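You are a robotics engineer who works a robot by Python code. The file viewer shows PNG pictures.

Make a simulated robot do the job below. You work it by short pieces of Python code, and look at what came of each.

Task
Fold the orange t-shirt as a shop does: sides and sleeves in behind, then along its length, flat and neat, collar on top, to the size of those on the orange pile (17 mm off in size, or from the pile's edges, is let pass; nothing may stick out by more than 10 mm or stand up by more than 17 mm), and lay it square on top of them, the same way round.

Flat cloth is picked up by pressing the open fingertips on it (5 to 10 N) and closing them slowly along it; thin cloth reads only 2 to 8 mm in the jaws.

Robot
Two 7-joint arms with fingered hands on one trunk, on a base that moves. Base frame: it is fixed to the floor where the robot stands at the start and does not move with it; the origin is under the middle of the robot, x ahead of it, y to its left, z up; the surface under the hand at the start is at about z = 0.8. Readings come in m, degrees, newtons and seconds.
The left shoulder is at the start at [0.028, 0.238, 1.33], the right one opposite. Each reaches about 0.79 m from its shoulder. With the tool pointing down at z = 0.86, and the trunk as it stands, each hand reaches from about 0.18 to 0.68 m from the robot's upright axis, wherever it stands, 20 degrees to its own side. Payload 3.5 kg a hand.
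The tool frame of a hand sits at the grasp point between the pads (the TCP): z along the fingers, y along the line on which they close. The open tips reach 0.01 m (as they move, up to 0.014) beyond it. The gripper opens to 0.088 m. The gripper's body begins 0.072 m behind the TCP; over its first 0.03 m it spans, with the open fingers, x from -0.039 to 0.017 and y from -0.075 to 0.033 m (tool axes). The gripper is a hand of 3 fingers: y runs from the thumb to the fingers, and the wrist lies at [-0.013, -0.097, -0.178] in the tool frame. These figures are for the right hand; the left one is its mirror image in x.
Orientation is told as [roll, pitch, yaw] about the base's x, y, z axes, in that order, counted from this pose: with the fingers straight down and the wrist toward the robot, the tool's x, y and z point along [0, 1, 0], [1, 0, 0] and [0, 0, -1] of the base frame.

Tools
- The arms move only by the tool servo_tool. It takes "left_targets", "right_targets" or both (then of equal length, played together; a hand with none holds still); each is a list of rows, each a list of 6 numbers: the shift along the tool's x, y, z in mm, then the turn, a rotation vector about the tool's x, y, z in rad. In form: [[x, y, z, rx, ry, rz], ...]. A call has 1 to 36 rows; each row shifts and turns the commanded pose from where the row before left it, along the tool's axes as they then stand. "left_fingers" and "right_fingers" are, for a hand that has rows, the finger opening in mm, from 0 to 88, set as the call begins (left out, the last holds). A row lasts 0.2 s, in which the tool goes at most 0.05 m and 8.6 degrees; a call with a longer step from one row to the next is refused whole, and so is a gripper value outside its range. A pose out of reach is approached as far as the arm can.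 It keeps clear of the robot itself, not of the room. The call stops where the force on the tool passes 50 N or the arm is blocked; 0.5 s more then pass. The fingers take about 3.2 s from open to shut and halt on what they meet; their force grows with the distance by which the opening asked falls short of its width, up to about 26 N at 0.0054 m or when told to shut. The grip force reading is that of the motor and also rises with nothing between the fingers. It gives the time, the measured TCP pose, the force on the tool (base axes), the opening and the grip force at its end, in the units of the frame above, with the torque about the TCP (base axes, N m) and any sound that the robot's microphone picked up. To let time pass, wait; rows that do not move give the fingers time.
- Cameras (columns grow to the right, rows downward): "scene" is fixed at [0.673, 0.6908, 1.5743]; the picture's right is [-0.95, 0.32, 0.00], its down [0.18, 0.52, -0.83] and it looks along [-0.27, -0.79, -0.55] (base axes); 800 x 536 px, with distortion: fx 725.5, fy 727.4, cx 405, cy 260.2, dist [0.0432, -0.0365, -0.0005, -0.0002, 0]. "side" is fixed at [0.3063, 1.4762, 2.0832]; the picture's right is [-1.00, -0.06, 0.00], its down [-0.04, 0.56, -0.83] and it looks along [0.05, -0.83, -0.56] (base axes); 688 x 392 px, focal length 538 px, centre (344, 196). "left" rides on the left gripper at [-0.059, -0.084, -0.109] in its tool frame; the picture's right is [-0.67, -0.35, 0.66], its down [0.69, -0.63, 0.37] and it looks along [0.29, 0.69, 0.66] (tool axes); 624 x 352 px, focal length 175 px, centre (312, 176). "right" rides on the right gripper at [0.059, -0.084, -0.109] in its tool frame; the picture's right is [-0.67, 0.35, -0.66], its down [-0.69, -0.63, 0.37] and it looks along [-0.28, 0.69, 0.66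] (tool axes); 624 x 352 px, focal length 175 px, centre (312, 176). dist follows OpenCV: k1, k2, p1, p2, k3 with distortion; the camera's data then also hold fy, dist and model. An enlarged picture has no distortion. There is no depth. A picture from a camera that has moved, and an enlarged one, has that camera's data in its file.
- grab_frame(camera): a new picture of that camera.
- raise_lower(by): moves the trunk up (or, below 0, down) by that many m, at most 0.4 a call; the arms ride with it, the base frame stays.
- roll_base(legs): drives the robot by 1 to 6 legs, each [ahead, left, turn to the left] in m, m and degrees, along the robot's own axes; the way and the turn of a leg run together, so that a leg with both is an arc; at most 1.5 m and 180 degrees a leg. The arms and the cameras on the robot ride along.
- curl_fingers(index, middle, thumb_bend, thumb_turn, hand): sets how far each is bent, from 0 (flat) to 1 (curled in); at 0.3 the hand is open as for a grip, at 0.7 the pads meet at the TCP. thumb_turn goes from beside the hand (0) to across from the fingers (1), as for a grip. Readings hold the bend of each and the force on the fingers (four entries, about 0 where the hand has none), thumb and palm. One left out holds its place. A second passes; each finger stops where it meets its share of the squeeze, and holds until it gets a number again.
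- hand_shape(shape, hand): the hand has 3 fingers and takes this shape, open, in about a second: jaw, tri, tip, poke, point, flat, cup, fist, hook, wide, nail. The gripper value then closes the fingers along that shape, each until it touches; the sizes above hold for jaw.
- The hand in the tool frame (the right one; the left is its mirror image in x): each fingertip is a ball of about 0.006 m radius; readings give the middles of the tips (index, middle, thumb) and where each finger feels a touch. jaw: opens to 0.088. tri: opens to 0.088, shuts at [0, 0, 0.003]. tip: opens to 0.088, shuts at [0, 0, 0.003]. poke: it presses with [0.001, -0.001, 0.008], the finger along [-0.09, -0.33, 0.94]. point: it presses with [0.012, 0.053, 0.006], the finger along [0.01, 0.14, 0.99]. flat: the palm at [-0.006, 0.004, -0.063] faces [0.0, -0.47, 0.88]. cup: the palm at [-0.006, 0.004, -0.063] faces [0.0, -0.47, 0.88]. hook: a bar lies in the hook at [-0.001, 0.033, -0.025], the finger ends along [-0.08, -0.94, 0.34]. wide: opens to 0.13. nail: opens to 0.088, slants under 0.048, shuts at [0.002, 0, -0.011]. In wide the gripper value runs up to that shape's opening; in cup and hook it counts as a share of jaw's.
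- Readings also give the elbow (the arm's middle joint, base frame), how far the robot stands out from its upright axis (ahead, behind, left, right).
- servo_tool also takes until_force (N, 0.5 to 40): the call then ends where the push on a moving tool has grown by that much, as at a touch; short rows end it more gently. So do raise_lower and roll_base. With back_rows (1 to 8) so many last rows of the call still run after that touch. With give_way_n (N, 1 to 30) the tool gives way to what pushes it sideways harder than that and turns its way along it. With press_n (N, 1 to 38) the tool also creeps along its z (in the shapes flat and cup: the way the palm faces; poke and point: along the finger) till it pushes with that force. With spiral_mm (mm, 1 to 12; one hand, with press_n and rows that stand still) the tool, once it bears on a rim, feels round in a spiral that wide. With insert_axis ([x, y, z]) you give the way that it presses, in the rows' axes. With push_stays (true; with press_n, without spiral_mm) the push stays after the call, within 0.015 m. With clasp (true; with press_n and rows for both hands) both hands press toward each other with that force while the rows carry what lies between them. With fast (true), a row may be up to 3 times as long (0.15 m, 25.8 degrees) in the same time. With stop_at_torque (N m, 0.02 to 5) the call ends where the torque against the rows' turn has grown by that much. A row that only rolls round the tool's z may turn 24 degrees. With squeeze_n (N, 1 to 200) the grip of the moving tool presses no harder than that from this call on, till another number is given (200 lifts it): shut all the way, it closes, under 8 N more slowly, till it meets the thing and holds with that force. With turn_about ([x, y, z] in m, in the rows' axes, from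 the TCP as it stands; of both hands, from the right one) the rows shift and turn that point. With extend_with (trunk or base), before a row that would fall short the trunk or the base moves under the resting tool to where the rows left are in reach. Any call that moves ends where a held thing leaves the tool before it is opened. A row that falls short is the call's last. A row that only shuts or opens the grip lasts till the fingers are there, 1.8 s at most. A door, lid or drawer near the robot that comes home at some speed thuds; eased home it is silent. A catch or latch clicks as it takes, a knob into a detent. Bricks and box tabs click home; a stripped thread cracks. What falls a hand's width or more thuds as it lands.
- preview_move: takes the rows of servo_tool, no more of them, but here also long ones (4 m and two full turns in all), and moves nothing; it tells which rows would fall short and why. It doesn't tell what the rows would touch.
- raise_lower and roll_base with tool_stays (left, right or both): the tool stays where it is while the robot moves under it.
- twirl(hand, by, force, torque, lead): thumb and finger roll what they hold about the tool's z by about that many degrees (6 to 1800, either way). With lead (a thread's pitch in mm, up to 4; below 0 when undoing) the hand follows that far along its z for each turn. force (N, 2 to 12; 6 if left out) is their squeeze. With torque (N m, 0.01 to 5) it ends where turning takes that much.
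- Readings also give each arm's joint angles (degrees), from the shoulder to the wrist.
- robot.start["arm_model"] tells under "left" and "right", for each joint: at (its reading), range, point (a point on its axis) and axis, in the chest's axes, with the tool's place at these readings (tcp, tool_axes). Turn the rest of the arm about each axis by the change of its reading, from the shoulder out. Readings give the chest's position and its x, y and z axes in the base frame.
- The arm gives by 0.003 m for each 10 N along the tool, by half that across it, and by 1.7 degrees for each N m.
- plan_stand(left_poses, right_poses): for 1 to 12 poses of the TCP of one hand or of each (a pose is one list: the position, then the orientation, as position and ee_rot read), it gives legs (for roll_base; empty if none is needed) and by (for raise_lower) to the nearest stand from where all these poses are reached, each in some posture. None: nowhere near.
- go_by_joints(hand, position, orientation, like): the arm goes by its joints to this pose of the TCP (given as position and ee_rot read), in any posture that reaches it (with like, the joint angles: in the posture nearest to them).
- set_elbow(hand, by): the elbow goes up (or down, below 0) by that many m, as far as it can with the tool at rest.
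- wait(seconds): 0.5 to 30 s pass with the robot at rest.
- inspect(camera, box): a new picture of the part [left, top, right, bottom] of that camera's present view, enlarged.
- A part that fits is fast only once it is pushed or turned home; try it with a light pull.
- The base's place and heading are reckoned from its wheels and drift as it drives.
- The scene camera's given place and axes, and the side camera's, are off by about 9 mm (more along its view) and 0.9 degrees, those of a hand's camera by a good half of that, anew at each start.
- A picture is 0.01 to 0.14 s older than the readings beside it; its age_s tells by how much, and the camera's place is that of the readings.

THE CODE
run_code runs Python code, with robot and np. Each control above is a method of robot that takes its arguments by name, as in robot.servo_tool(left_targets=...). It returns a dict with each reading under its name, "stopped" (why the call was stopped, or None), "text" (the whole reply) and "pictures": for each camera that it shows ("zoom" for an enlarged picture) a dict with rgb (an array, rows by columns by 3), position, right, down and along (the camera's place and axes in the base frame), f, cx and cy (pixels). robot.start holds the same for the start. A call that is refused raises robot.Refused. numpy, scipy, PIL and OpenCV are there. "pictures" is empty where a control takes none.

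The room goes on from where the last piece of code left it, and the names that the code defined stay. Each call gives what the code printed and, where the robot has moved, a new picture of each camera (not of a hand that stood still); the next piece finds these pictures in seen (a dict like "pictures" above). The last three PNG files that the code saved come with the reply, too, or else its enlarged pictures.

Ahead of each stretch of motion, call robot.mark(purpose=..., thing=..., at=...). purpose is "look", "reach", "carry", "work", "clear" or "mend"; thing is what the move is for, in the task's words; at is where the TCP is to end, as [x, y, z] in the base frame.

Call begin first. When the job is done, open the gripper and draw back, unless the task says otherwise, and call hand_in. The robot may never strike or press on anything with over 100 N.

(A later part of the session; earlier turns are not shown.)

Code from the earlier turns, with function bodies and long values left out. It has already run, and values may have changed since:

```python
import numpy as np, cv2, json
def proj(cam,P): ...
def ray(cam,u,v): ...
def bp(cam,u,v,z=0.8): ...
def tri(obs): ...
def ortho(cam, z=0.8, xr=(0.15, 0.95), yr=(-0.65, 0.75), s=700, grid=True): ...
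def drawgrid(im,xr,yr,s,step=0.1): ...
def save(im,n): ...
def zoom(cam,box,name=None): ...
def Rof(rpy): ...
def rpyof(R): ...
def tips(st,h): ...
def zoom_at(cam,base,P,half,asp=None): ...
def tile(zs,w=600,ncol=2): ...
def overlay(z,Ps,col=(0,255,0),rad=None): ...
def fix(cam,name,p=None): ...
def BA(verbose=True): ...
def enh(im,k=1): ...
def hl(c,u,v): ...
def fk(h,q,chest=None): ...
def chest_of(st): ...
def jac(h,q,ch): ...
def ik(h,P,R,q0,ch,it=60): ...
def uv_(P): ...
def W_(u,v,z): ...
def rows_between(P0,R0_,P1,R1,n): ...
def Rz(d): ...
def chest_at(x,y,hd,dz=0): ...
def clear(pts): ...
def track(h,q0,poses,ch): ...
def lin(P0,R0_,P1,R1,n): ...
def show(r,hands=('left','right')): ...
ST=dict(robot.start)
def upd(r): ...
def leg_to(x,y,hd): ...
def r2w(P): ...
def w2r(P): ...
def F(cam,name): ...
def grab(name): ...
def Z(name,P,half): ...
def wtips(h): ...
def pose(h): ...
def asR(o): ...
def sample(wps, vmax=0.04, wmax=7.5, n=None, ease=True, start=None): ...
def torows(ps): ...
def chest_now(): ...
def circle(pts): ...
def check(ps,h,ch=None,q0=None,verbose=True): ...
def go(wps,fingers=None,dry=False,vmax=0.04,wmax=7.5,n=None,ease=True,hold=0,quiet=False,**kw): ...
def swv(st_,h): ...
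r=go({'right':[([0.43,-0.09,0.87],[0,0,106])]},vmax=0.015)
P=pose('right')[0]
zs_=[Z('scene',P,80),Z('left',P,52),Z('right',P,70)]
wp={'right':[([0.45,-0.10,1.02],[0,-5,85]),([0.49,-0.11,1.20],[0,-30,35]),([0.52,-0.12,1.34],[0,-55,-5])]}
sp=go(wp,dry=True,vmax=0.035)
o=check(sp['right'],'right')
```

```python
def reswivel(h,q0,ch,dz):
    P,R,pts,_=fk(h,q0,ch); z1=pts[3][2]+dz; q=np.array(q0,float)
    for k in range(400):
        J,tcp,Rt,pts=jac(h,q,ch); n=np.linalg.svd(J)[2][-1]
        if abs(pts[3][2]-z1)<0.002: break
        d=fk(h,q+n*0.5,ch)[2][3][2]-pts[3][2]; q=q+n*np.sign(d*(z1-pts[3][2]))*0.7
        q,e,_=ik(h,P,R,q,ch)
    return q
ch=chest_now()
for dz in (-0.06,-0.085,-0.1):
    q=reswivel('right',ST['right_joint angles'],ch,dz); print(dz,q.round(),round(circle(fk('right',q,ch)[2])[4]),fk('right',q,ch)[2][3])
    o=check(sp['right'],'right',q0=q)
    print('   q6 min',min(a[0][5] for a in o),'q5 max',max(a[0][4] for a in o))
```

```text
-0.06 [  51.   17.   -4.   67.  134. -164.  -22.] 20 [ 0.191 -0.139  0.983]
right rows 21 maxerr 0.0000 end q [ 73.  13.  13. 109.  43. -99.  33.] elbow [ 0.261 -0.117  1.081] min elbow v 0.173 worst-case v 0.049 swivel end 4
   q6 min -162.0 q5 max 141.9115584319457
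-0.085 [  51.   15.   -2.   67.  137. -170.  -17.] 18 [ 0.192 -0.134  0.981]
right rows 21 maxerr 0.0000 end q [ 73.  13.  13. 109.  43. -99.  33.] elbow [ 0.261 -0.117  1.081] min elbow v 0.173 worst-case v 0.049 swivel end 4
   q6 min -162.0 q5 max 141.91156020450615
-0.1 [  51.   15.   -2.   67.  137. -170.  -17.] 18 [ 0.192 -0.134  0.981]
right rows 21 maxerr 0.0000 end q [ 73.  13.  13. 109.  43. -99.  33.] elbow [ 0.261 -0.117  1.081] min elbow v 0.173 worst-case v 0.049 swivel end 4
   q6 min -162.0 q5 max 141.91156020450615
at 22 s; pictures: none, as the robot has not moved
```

```python
robot.mark(purpose='work',thing='orange t-shirt, lift to hang by the shoulder',at=[0.52,-0.12,1.34])
r=upd(robot.set_elbow(hand='right',by=-0.048)); show(r,['right']); print(swv(ST,'right'))
sp=sample(wp,vmax=0.035); o=check(sp['right'],'right')
if min(uv_(a[2][3])[1] for a in o)>0.115:
    r=go(wp,vmax=0.035); print(swv(ST,'right'))
```

```text
t 23.1 stopped None base [0.0017, 0.2193, -18.2] chest [0.011, 0.2185, 1.1706]
right [0.4296, -0.0899, 0.8667] [0.4, -0.2, 106.1] F [0.3, 0.9, 1.0] w 0.0 g 26.4 ff [0.1, 0.1, 0.0, 0.0, 0.0, 0.1] q [51.9, 23.9, -15.9, 67.1, 129.7, -144.1, -35.4] el [0.184, -0.169, 0.997] el_v 0.194
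   stops so far : 1
33.93664681789228
right rows 21 maxerr 0.0002 end q [ 71.  29.   0. 109.  49. -92.  47.] elbow [ 0.232 -0.188  1.099] min elbow v 0.137 worst-case v 0.050 swivel end 25
t 27.8 stopped None base [0.0017, 0.2193, -18.2] chest [0.0104, 0.2186, 1.1719]
right [0.5173, -0.1195, 1.3406] [-0.3, -55.3, -4.6] F [-0.6, -0.9, 0.2] w 0.0 g 25.7 ff [0.0, 0.1, 0.0, 0.1, 0.0, 0.0] q [71.0, 32.6, -2.1, 110.3, 49.8, -91.2, 49.7] el [0.222, -0.202, 1.106] el_v 0.164
   right joints allow a turn about the tool's z of : [100.0, -270.0]
   stops so far : 1
29.07985645346905
at 28 s; pictures: scene, right, side
```

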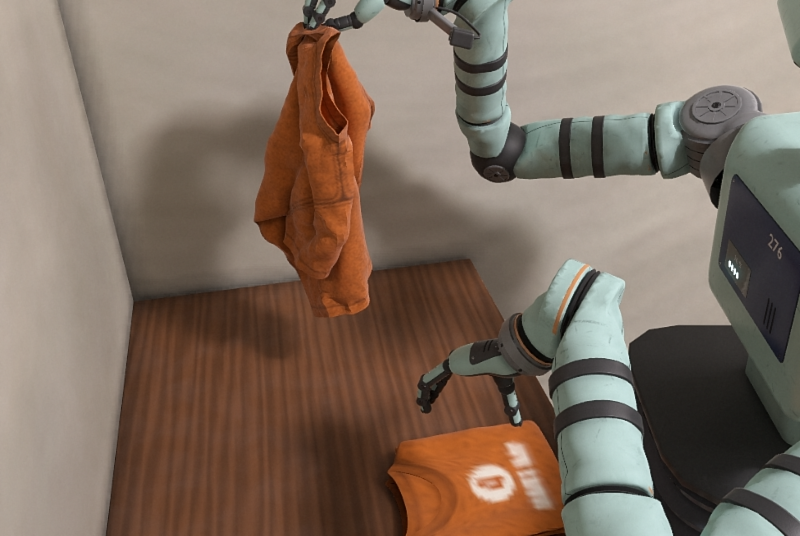

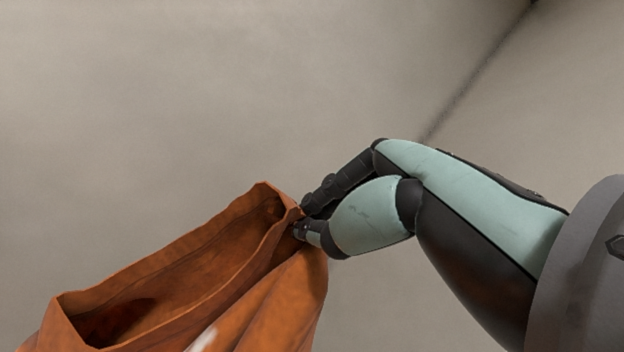

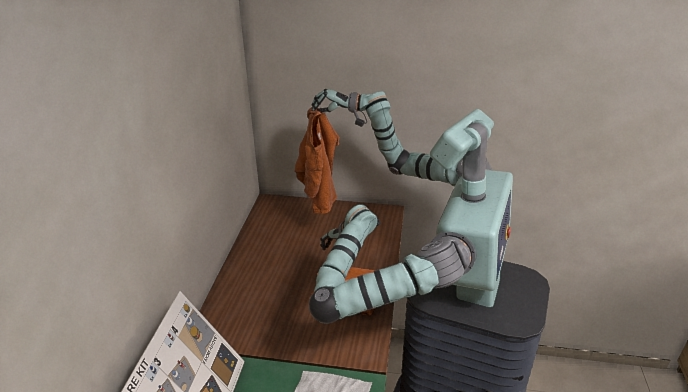

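```python
h1=F(zoom('scene',[200,10,440,171]),'scene'); h2=F(zoom('scene',[190,150,450,324]),'scene'); h3=F(zoom('side',[220,100,430,220]),'side')
hL=grab('left'); hR=grab('right')
save(tile([dict(h1,rgb=enh(h1['rgb'])),dict(h2,rgb=enh(h2['rgb']))],ncol=1),'z1.png'); save(enh(h3['rgb'],2),'z2.png'); save(tile([hL,hR],ncol=1),'z3.png')
```

```text
at 30 s; pictures: z1.png, z2.png, z3.png
```

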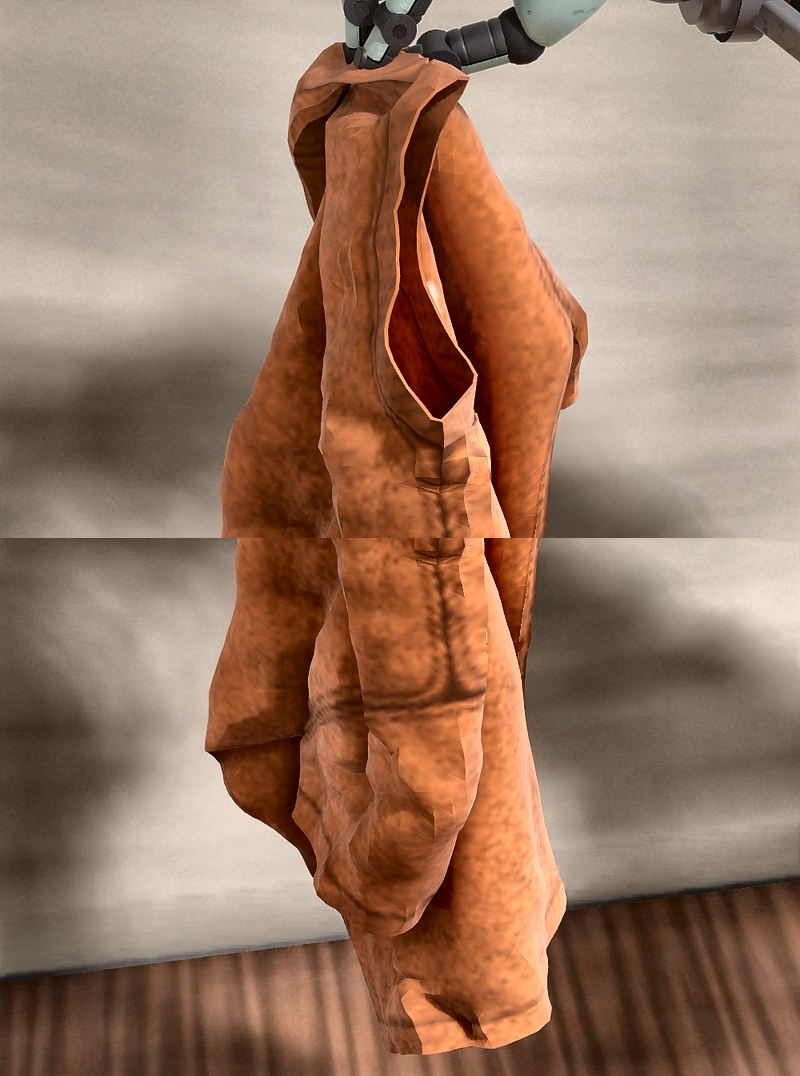

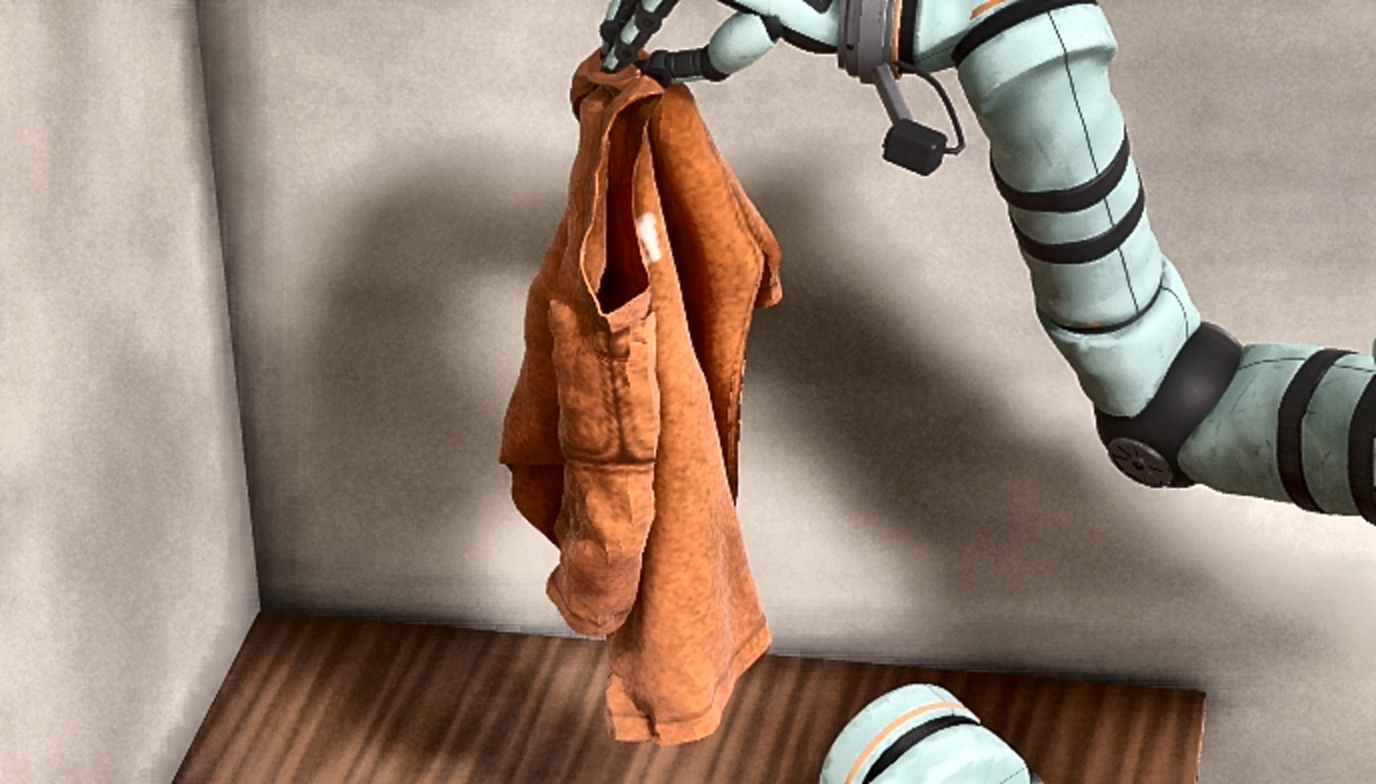

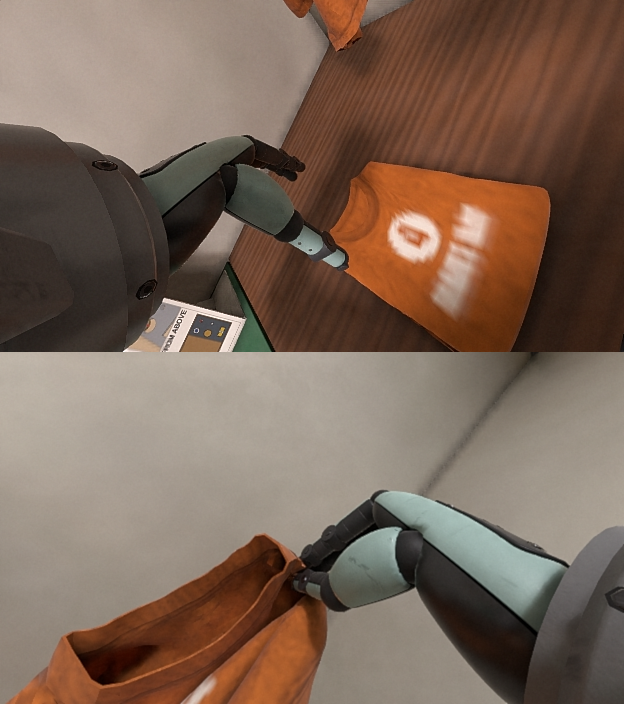

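```python
for n,obs in {'neck':[(h1,437,420),(h3,304,158.5),(hR,65,283)],'neckF':[(h1,476,375),(h3,325,143.5),(hR,101,335)],'T':[(h2,452,156),(h3,311,230.5)],'Tfront':[(h2,485,153),(h3,327,230)],'Tback':[(h2,364,170),(h3,283,228)],'sleeve end':[(h2,400,397),(h3,298,317.5)],'hemback':[(h2,205,212),(h3,250,231)],'hemfront':[(h2,566,378),(h3,386,321)],'hemlow':[(h2,388,513),(h3,306,369)],'otherslv':[(h1,578,402),(h3,390,151)],'neck0':[(h1,468,78),(h3,331,45),(hR,263,183)]}.items():
    print(n,tri(obs))
print(wtips('right'))
```

```text
neck (array([ 0.517, -0.045,  1.237]), array([0.001, 0.002, 0.001]))
neckF (array([ 0.497, -0.071,  1.24 ]), array([0.001, 0.001, 0.001]))
T (array([ 0.512, -0.054,  1.149]), array([0.001, 0.001]))
Tfront (array([ 0.497, -0.063,  1.143]), array([0., 0.]))
Tback (array([ 0.544, -0.074,  1.138]), array([0., 0.]))
sleeve end (array([ 0.534, -0.084,  1.019]), array([0.001, 0.001]))
hemback (array([ 0.598, -0.182,  1.066]), array([0., 0.]))
hemfront (array([ 0.445, -0.14 ,  0.976]), array([0.004, 0.004]))
hemlow (array([ 0.535, -0.133,  0.916]), array([0.001, 0.001]))
otherslv (array([ 0.438, -0.15 ,  1.189]), array([0.001, 0.001]))
neck0 (array([ 0.492, -0.076,  1.341]), array([0.003, 0.005, 0.004]))
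[[ 0.517 -0.114  1.337]
 [ 0.519 -0.129  1.337]
 [ 0.511 -0.122  1.33 ]]
at 30 s; pictures: none, as the robot has not moved
```

```python
oL=[-85,0,-12]
wp={'left':[([0.535,0.015,1.165],oL)]}
sp=go(wp,dry=True)
robot.mark(purpose='reach',thing='orange t-shirt, other shoulder',at=[0.517,-0.07,1.155])
r=go(wp,fingers={'left':56})
PT=np.array([0.515,-0.06,1.15])
h1=Z('scene',PT,130); h3=Z('side',PT,75); hL=Z('left',PT,110)
save(tile([h1,h3,hL]),'z1.png')
```

```text
left rows 14 maxerr 0.0000 end q [ 51.  21. -18. 105.  56. -55. 105.] elbow [0.375 0.409 0.988] min elbow v 0.786 worst-case v 0.481 swivel end -32
['every row is in reach', 'left fingertips at the last pose, as now bent (base frame): [[0.582, 0.002, 1.17], [0.583, 0.002, 1.156], [0.486, 0.024, 1.165]]']
t 33.2 stopped None base [0.0017, 0.2193, -18.2] chest [0.0109, 0.2181, 1.1709]
left [0.5346, 0.0149, 1.1653] [-84.8, -0.2, -12.1] F [2.0, 0.2, 5.3] w 0.0567 g 0.0 ff [0.0, 0.0, 0.1, 0.0, 0.0, 0.0] q [51.5, 21.3, -18.7, 105.6, 55.8, -55.0, 105.8] el [0.376, 0.412, 0.99] el_v 0.789
   left joints allow a turn about the tool's z of : [350.0, -70.0]
   stops so far : 1
at 33 s; pictures: scene, left, side, z1.png
```

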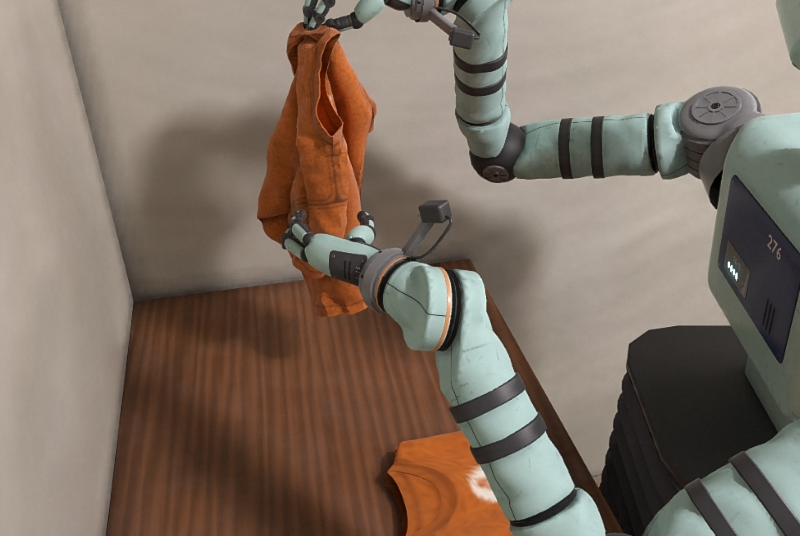

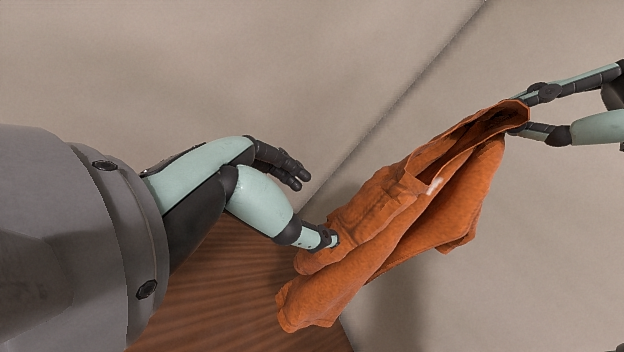

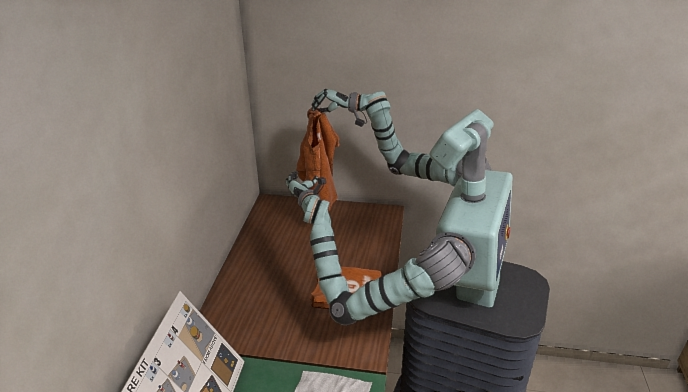

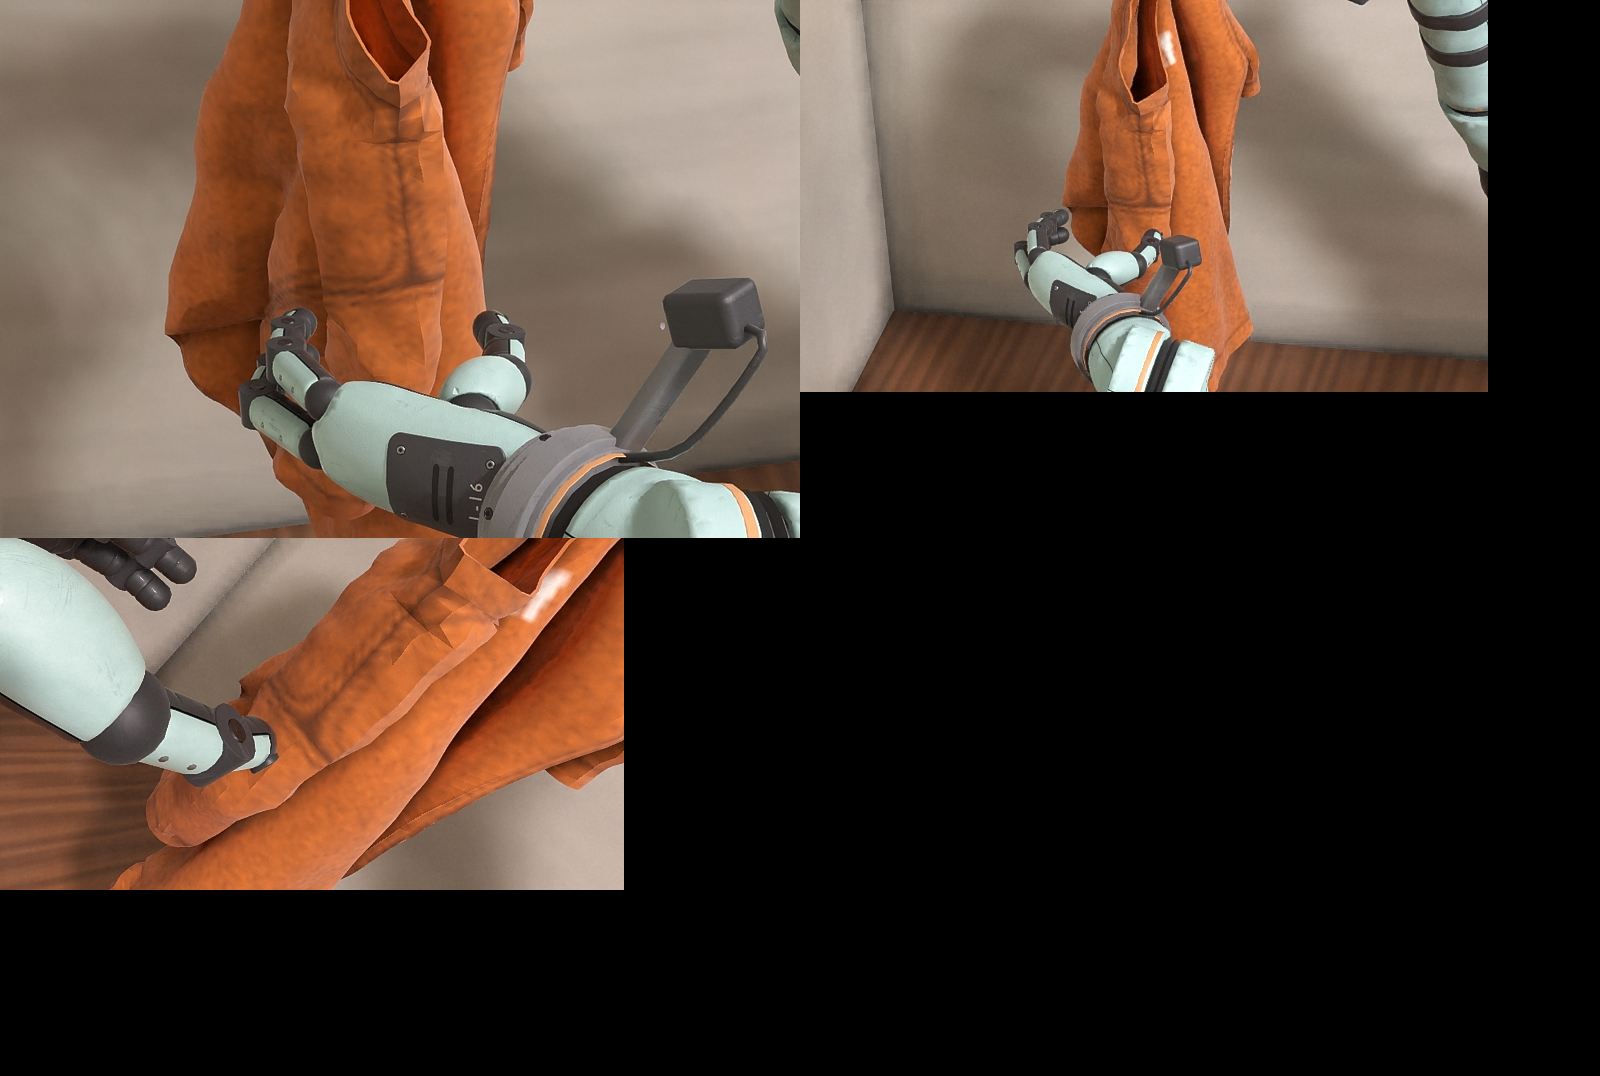

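```python
for n,obs in {'T':[(h1,412,280),(h3,353,205),(hL,308,186)],'Tf':[(h1,445,275),(hL,333,222)],'Tb':[(h1,320,295),(hL,267,157)],'neck':[(h1,394,82),(h3,337,104),(hL,463,7)],'print':[(h3,369,48),(hL,547,57)]}.items(): print(n,tri(obs))
hL2=Z('left',PT,110); h12=Z('scene',PT,130)
save(tile([h12,hL2]),'z1.png')
```

```text
T (array([ 0.511, -0.057,  1.147]), array([0.001, 0.002, 0.002]))
Tf (array([ 0.498, -0.061,  1.145]), array([0., 0.]))
Tb (array([ 0.543, -0.088,  1.126]), array([0.002, 0.002]))
neck (array([ 0.518, -0.045,  1.237]), array([0.001, 0.002, 0.002]))
print (array([ 0.501, -0.118,  1.243]), array([0., 0.]))
at 33 s; pictures: z1.png
```

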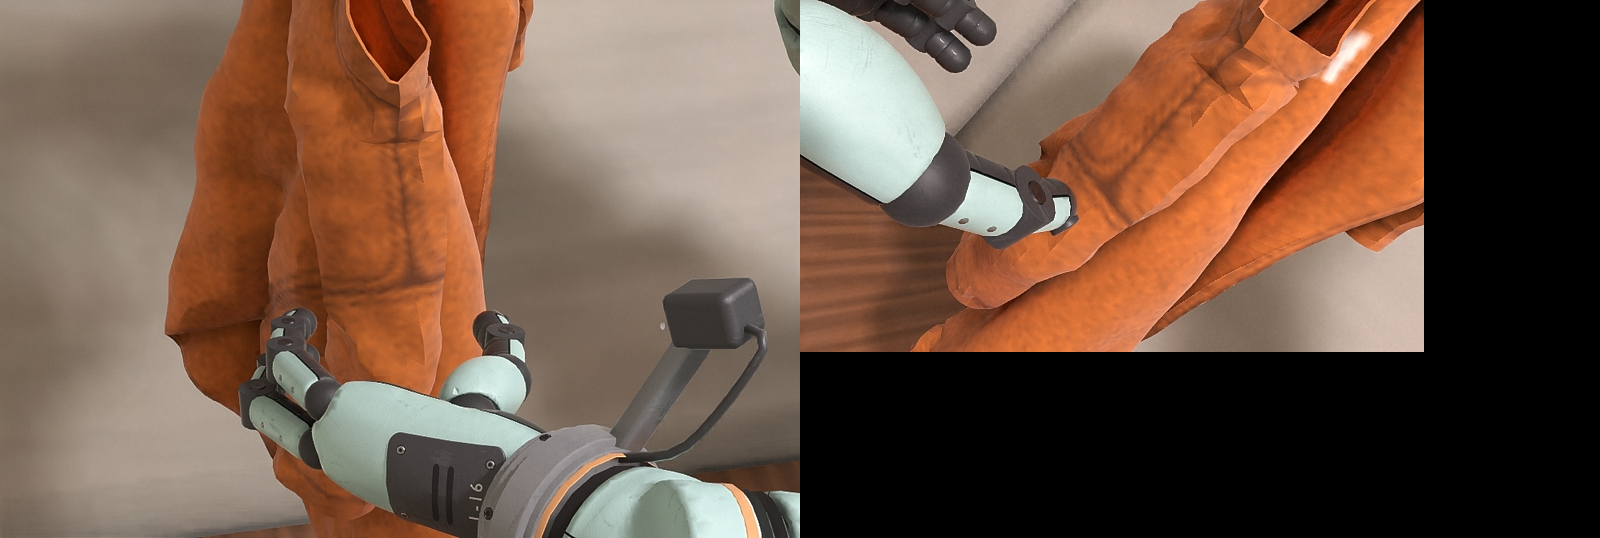

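```python
r=go({'left':[([0.518,-0.078,1.156],[-87,0,-18])]},fingers={'left':62},vmax=0.02)
r=upd(robot.servo_tool(left_targets=[[0]*6]*2,left_fingers=0)); show(r,['left'])
if ST['left_width']>0.012:
    r=upd(robot.servo_tool(left_targets=[[0]*6]*2,left_fingers=0)); show(r,['left'])
PT=pose('left')[0]
save(tile([Z('scene',PT,100),Z('left',PT,90)]),'z1.png')
```

```text
t 35.1 stopped None base [0.0017, 0.2193, -18.2] chest [0.0109, 0.2176, 1.1711]
left [0.5182, -0.0784, 1.1567] [-87.1, 0.3, -17.9] F [1.4, 0.9, 4.8] w 0.0637 g 0.0 ff [0.1, 0.0, 0.1, 0.0, 0.1, 0.0] q [59.7, 13.3, -26.7, 90.0, 53.2, -42.8, 100.6] el [0.381, 0.352, 1.012] el_v 0.73
   left joints allow a turn about the tool's z of : [100.0, -110.0]
   stops so far : 1
t 38.2 stopped None base [0.0017, 0.2193, -18.2] chest [0.0109, 0.2176, 1.171]
left [0.5184, -0.0782, 1.1565] [-87.1, 0.3, -17.9] F [1.5, 0.9, 4.8] w 0.0 g 25.6 ff [0.0, 0.0, 0.1, 0.0, 0.1, 0.0] q [59.6, 13.3, -26.7, 90.1, 53.2, -42.9, 100.7] el [0.381, 0.352, 1.012] el_v 0.73
   left_mean force : [1.48, 0.85, 4.84]
   right_mean force : [-0.4, -1.0, 0.57]
   left joints allow a turn about the tool's z of : [100.0, -110.0]
   stops so far : 1
at 39 s; pictures: scene, left, side, z1.png
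```

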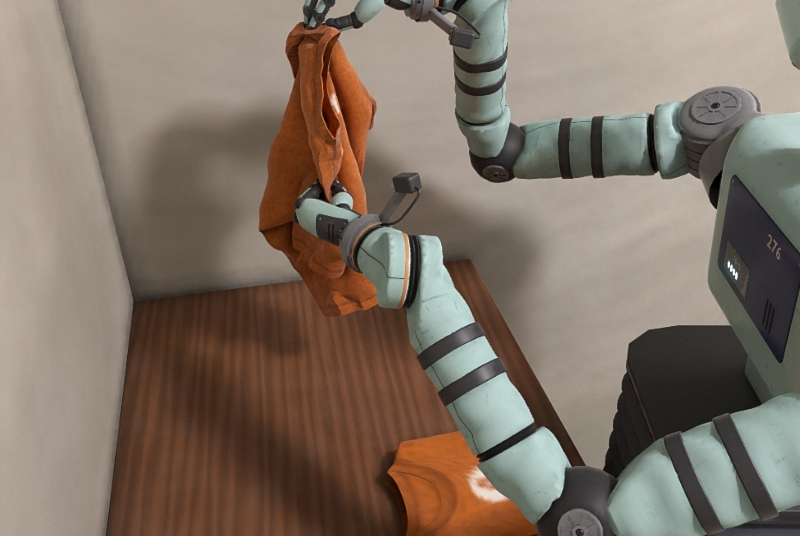

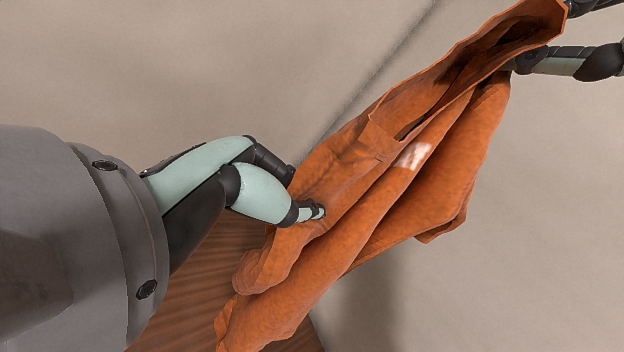

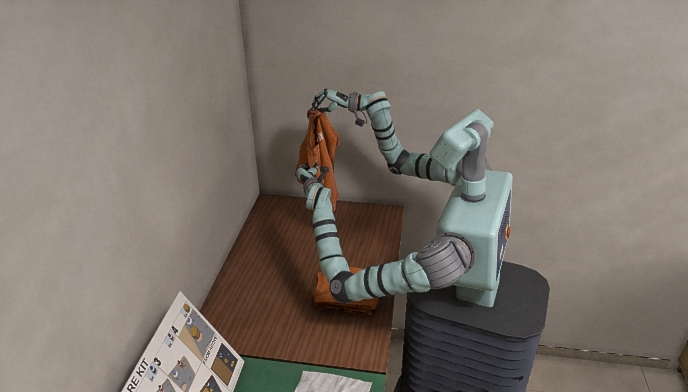

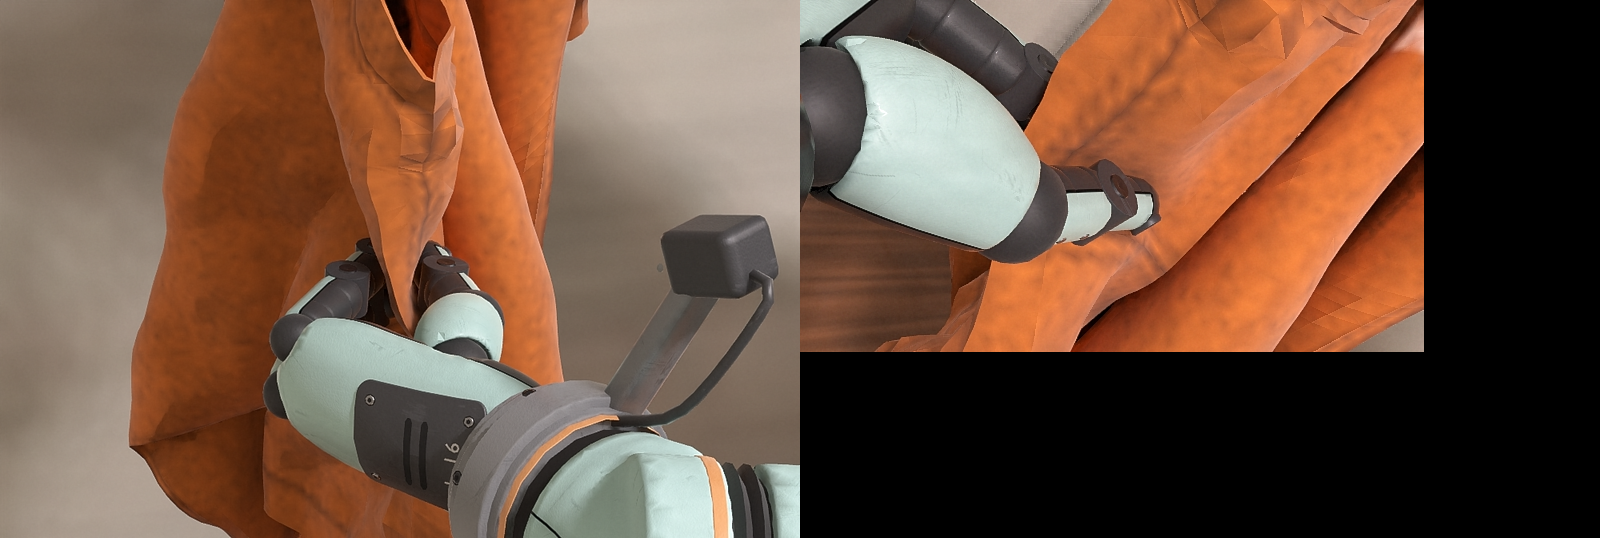

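```python
wp={'left':[([0.53,0.005,1.21],[-50,-15,-18]),([0.54,0.055,1.32],[-10,-40,-15])],
    'right':[([0.52,-0.122,1.335],[0,-55,-5]),([0.52,-0.128,1.32],[0,-50,-2])]}
sp=go(wp,dry=True,vmax=0.03)
print(np.round([np.linalg.norm(a[0]-b[0]) for a,b in zip(sp['left'],sp['right'])],3))
robot.mark(purpose='work',thing='orange t-shirt, spread it',at=[0.54,0.055,1.32])
r=go(wp,vmax=0.03)
```

```text
left rows 14 maxerr 0.0002 end q [ 100.   37.  -43.  102.   67. -116.  108.] elbow [0.436 0.384 1.245] min elbow v 0.736 worst-case v 0.466 swivel end -74
right rows 14 maxerr 0.0000 end q [ 70.  34.  -1. 108.  57. -92.  47.] elbow [ 0.217 -0.21   1.103] min elbow v 0.156 worst-case v 0.064 swivel end 29
['every row is in reach', 'left fingertips at the last pose, as now bent (base frame): [[0.541, 0.049, 1.318], [0.542, 0.064, 1.315], [0.535, 0.056, 1.312]]', 'right fingertips at the last pose, as now bent (base frame): [[0.52, -0.123, 1.317], [0.523, -0.137, 1.317], [0.514, -0.131, 1.31]]']
[0.189 0.188 0.186 0.184 0.182 0.181 0.179 0.178 0.176 0.175 0.176 0.177 0.18  0.182 0.184]
t 42.3 stopped None base [0.0017, 0.2193, -18.2] chest [0.0109, 0.2178, 1.171]
left [0.5398, 0.0556, 1.32] [-10.3, -40.3, -14.9] F [-0.3, -1.8, -1.0] w 0.0 g 26.0 ff [0.2, 0.0, 0.0, 0.1, 0.0, 0.0] q [99.3, 36.8, -41.8, 103.2, 67.0, -116.7, 108.0] el [0.435, 0.385, 1.244] el_v 0.767
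right [0.5209, -0.1285, 1.32] [0.0, -50.0, -2.1] F [0.6, 0.2, 1.1] w 0.0 g 26.4 ff [0.1, 0.0, 0.1, 0.0, 0.0, 0.0] q [70.4, 34.2, -1.1, 107.9, 57.2, -92.8, 47.8] el [0.216, -0.209, 1.105] el_v 0.157
   left joints allow a turn about the tool's z of : [170.0, -40.0]
   right joints allow a turn about the tool's z of : [110.0, -270.0]
   stops so far : 1
at 42 s; pictures: scene, right, left, side
```

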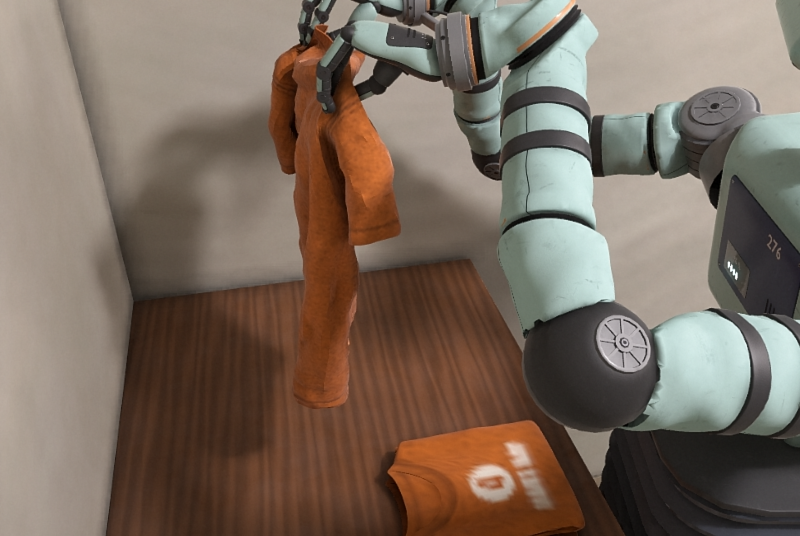

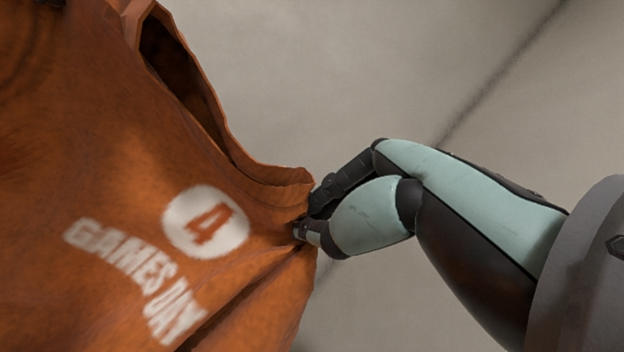

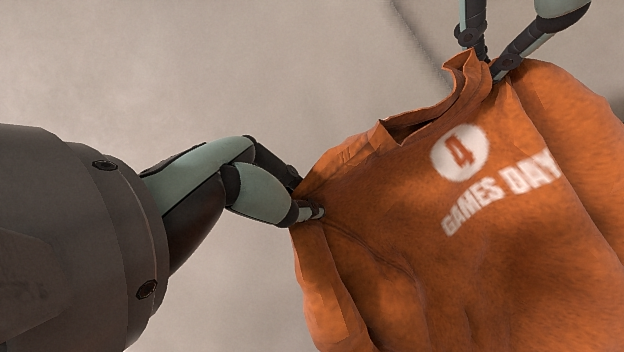

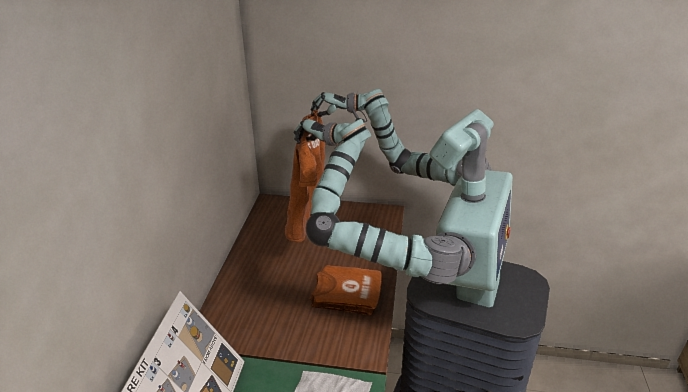

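```python
h1=F(zoom('scene',[190,20,490,221]),'scene'); h2=F(zoom('scene',[190,215,490,416]),'scene'); h3=F(zoom('side',[180,95,440,250]),'side')
hL=F(zoom('left',[270,40,624,352]),'left'); hR=F(zoom('right',[0,0,400,352]),'right')
save(tile([dict(h1,rgb=enh(h1['rgb'])),dict(h2,rgb=enh(h2['rgb']))],ncol=1),'z1.png'); save(enh(h3['rgb'],2),'z2.png'); save(tile([dict(z,rgb=enh(z['rgb'],1.5)) for z in (hL,hR)],ncol=1),'z3.png')
```

```text
at 44 s; pictures: z1.png, z2.png, z3.png
```

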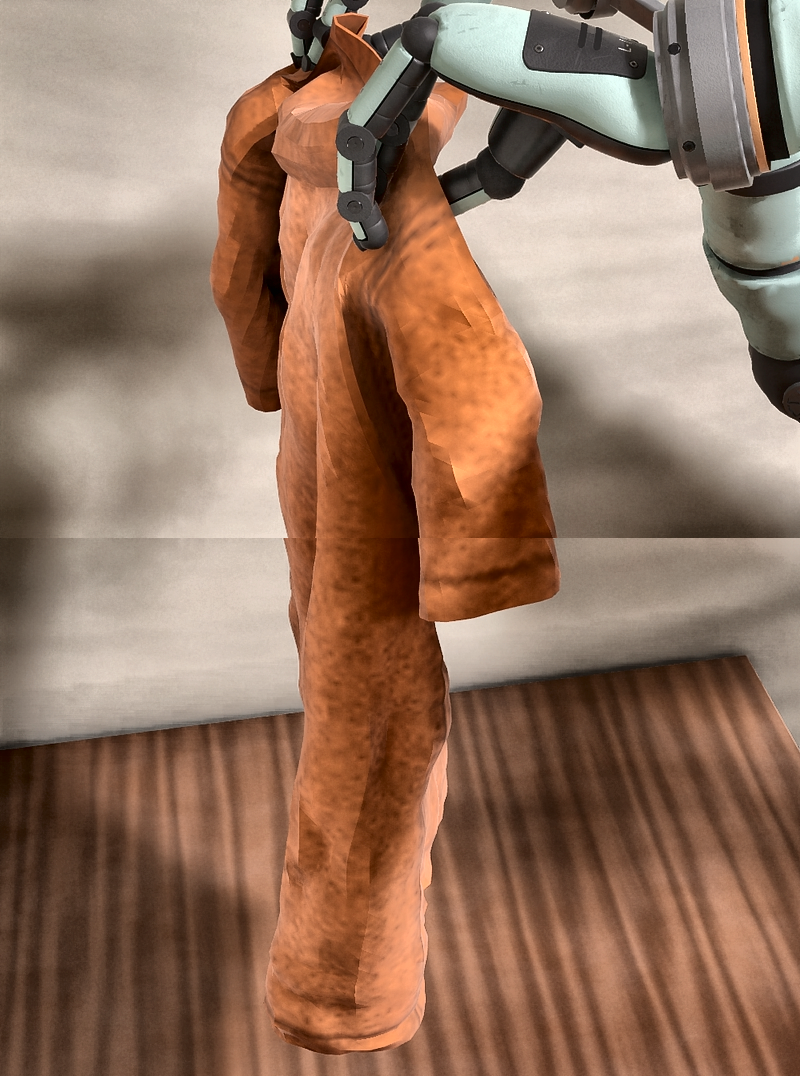

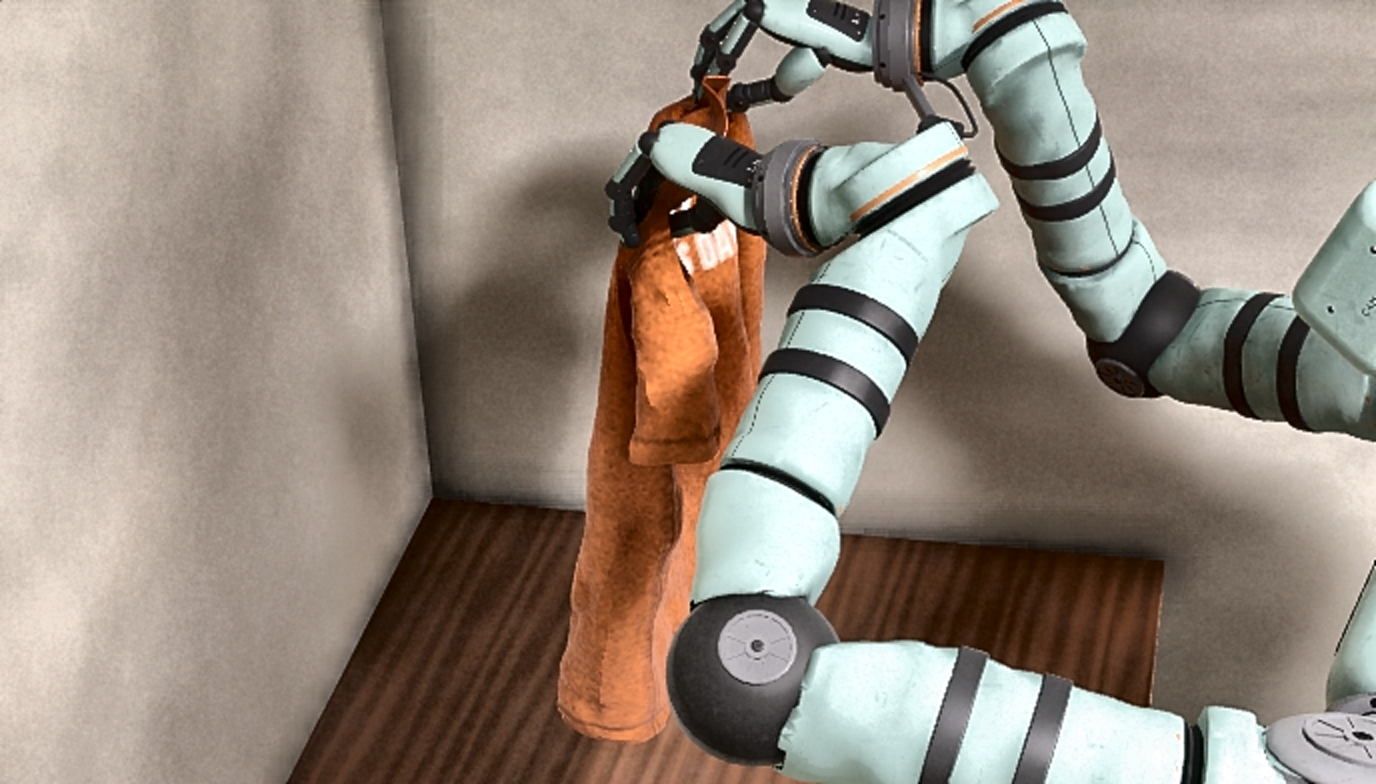

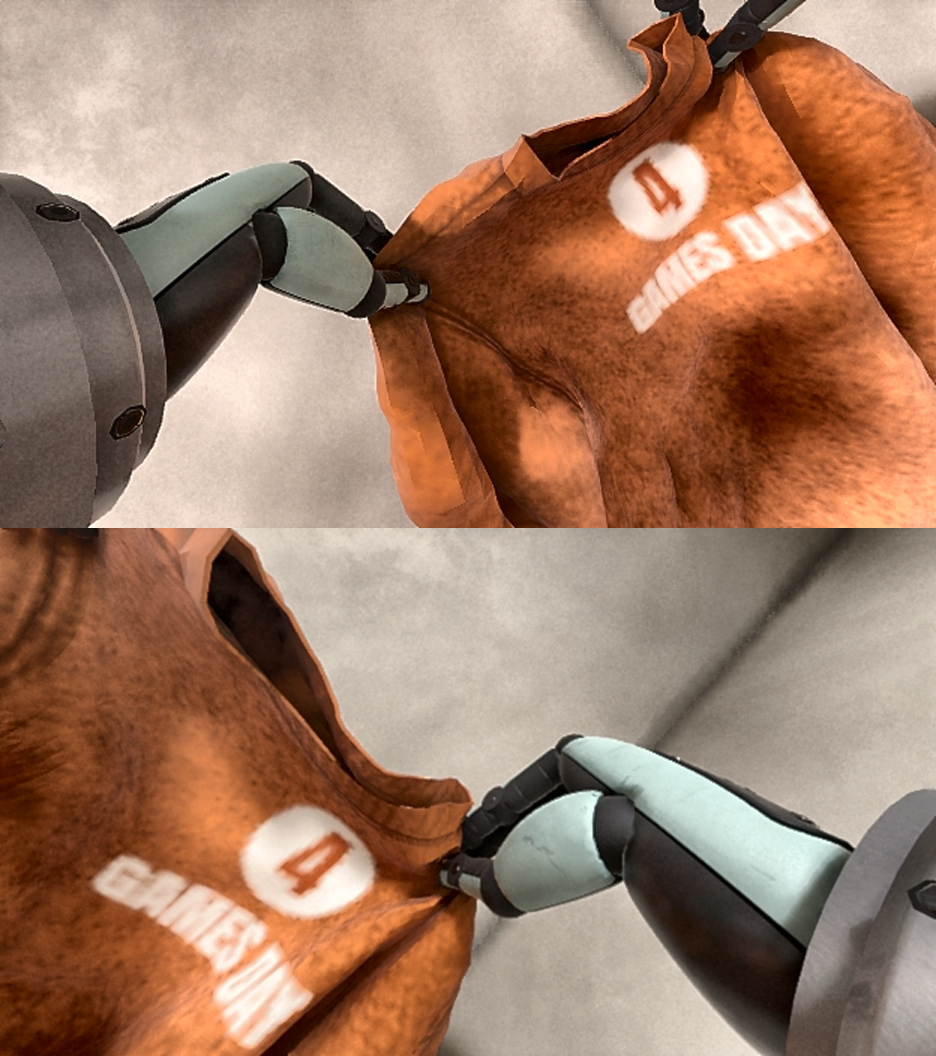

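```python
print('hem L',tri([(h2,345,513),(h3,615/2,742/2)]))
print('cuff L',tri([(h2,421,80),(h3,632/2,462/2)]),tri([(h2,559,55),(h3,718/2,455/2)]))
print(wtips('left').mean(0),wtips('right').mean(0),uv_(pose('left')[0]),uv_(pose('right')[0]))
vL,vR=0.385,0.197
prof=[(0.50,1.245,-62),(0.38,1.15,-50),(0.29,1.05,-38),(0.17,0.925,-22),(0.075,0.84,-12)]
wp={'left':[(W_(u,vL,z),[0,p,-22]) for u,z,p in prof],'right':[(W_(u,vR,z),[0,p,-5]) for u,z,p in prof]}
sp=go(wp,dry=True,vmax=0.035)
for h in ('left','right'):
    for q,e,pts in check(sp[h],h)[::3]: print(q.round(),round(e,3),pts[3],round(uv_(pts[3])[1],3),round(circle(pts)[4]))
```

```text
hem L (array([0.573, 0.062, 0.934]), array([0.001, 0.001]))
cuff L (array([0.54 , 0.113, 1.194]), array([0.001, 0.001])) (array([0.488, 0.115, 1.199]), array([0.002, 0.002]))
[0.54  0.056 1.316] [ 0.519 -0.131  1.314] [0.312 0.448] [0.309 0.263]
left rows 25 maxerr 0.0001 end q [  39.    0.  -71.  106.   27. -129.  120.] elbow [0.265 0.337 0.914] min elbow v 0.705 worst-case v 0.424 swivel end -33
right rows 25 maxerr 0.0001 end q [ -9.  35.  -0. 131.  49. -70.  28.] elbow [-0.13  -0.172  0.925] min elbow v 0.144 worst-case v 0.026 swivel end 44
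['every row is in reach', 'left fingertips at the last pose, as now bent (base frame): [[0.297, 0.008, 0.837], [0.298, 0.023, 0.837], [0.29, 0.015, 0.835]]', 'right fingertips at the last pose, as now bent (base frame): [[0.28, -0.167, 0.837], [0.281, -0.181, 0.836], [0.27, -0.174, 0.835]]']
left rows 25 maxerr 0.0001 end q [  39.    0.  -71.  106.   27. -129.  120.] elbow [0.265 0.337 0.914] min elbow v 0.705 worst-case v 0.424 swivel end -33
[  98.   36.  -43.   99.   60. -109.  103.] 0.0 [0.437 0.382 1.237] 0.764 -73
[ 98.  30. -53.  72.  32. -73.  90.] 0.0 [0.433 0.348 1.222] 0.731 -76
[ 95.  24. -60.  60.   7. -59.  99.] 0.0 [0.428 0.324 1.193] 0.706 -79
[ 86.  26. -57.  81.  17. -79.  99.] 0.0 [0.433 0.348 1.151] 0.73 -74
[ 76.  22. -55.  98.  24. -99. 102.] 0.0 [0.421 0.35  1.093] 0.731 -66
[  66.   16.  -56.  105.   28. -113.  106.] 0.0 [0.394 0.343 1.035] 0.722 -58
[  56.    9.  -59.  108.   29. -123.  111.] 0.0 [0.352 0.337 0.98 ] 0.712 -48
[  45.    3.  -65.  108.   28. -128.  116.] 0.0 [0.302 0.335 0.936] 0.706 -39
[  39.    0.  -71.  106.   27. -129.  120.] 0.0 [0.265 0.337 0.914] 0.705 -33
right rows 25 maxerr 0.0001 end q [ -9.  35.  -0. 131.  49. -70.  28.] elbow [-0.13  -0.172  0.925] min elbow v 0.144 worst-case v 0.026 swivel end 44
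[ 71.  33.  -2. 102.  53. -86.  43.] 0.0 [ 0.221 -0.205  1.103] 0.161 28
[ 76.  29.  -6.  70.  42. -49.  20.] 0.0 [ 0.242 -0.182  1.121] 0.186 27
[ 76.  27.  -8.  56.  38. -26.   9.] 0.0 [ 0.248 -0.172  1.116] 0.197 29
[ 59.  28.  -3.  82.  38. -47.  20.] 0.0 [ 0.203 -0.19   1.041] 0.174 26
[ 44.  30.  -1. 104.  43. -63.  28.] 0.0 [ 0.138 -0.204  0.982] 0.155 28
[ 30.  32.  -0. 116.  47. -71.  32.] 0.0 [ 0.072 -0.207  0.947] 0.146 31
[ 16.  34.  -0. 124.  50. -75.  34.] 0.0 [ 0.001 -0.203  0.926] 0.144 35
[  2.  35.   0. 129.  50. -74.  32.] 0.0 [-0.075 -0.188  0.92 ] 0.152 40
[ -9.  35.  -0. 131.  49. -70.  28.] 0.0 [-0.13  -0.172  0.925] 0.164 44
at 44 s; pictures: scene, side
```

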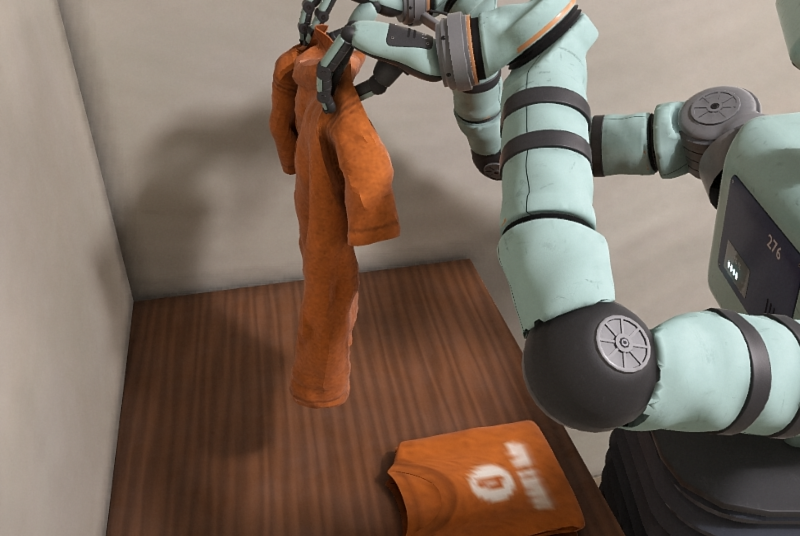

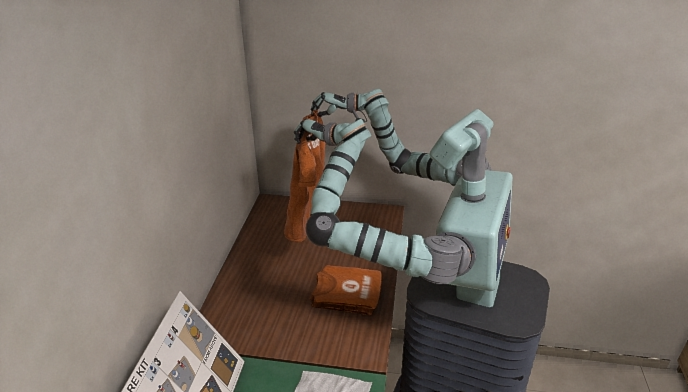

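```python
k=1.5
for n,(a,b) in {'circle':((657,190),(308,334)),'Gtop':((627,303),(120,328)),'Gbot':((641,333),(93,356)),'Ytop':((805,183),(314,467)),'neckL':((523,137),(232,3)),'neckR':((680,14),(458,251))}.items():
    p,e=tri([(hL,a[0]/k,a[1]/k),(hR,b[0]/k,b[1]/k)]); print(n,p,uv_(p),e)
```

```text
circle [ 0.535 -0.082  1.268] [0.319 0.311] [0. 0.]
Gtop [ 0.536 -0.029  1.229] [0.316 0.364] [0.001 0.001]
Gbot [ 0.542 -0.028  1.207] [0.322 0.365] [0.001 0.001]
Ytop [ 0.505 -0.119  1.239] [0.293 0.272] [0.001 0.001]
neckL [ 0.488 -0.006  1.343] [0.266 0.382] [0. 0.]
neckR [ 0.493 -0.094  1.342] [0.278 0.295] [0.001 0.001]
at 44 s; pictures: none, as the robot has not moved
```

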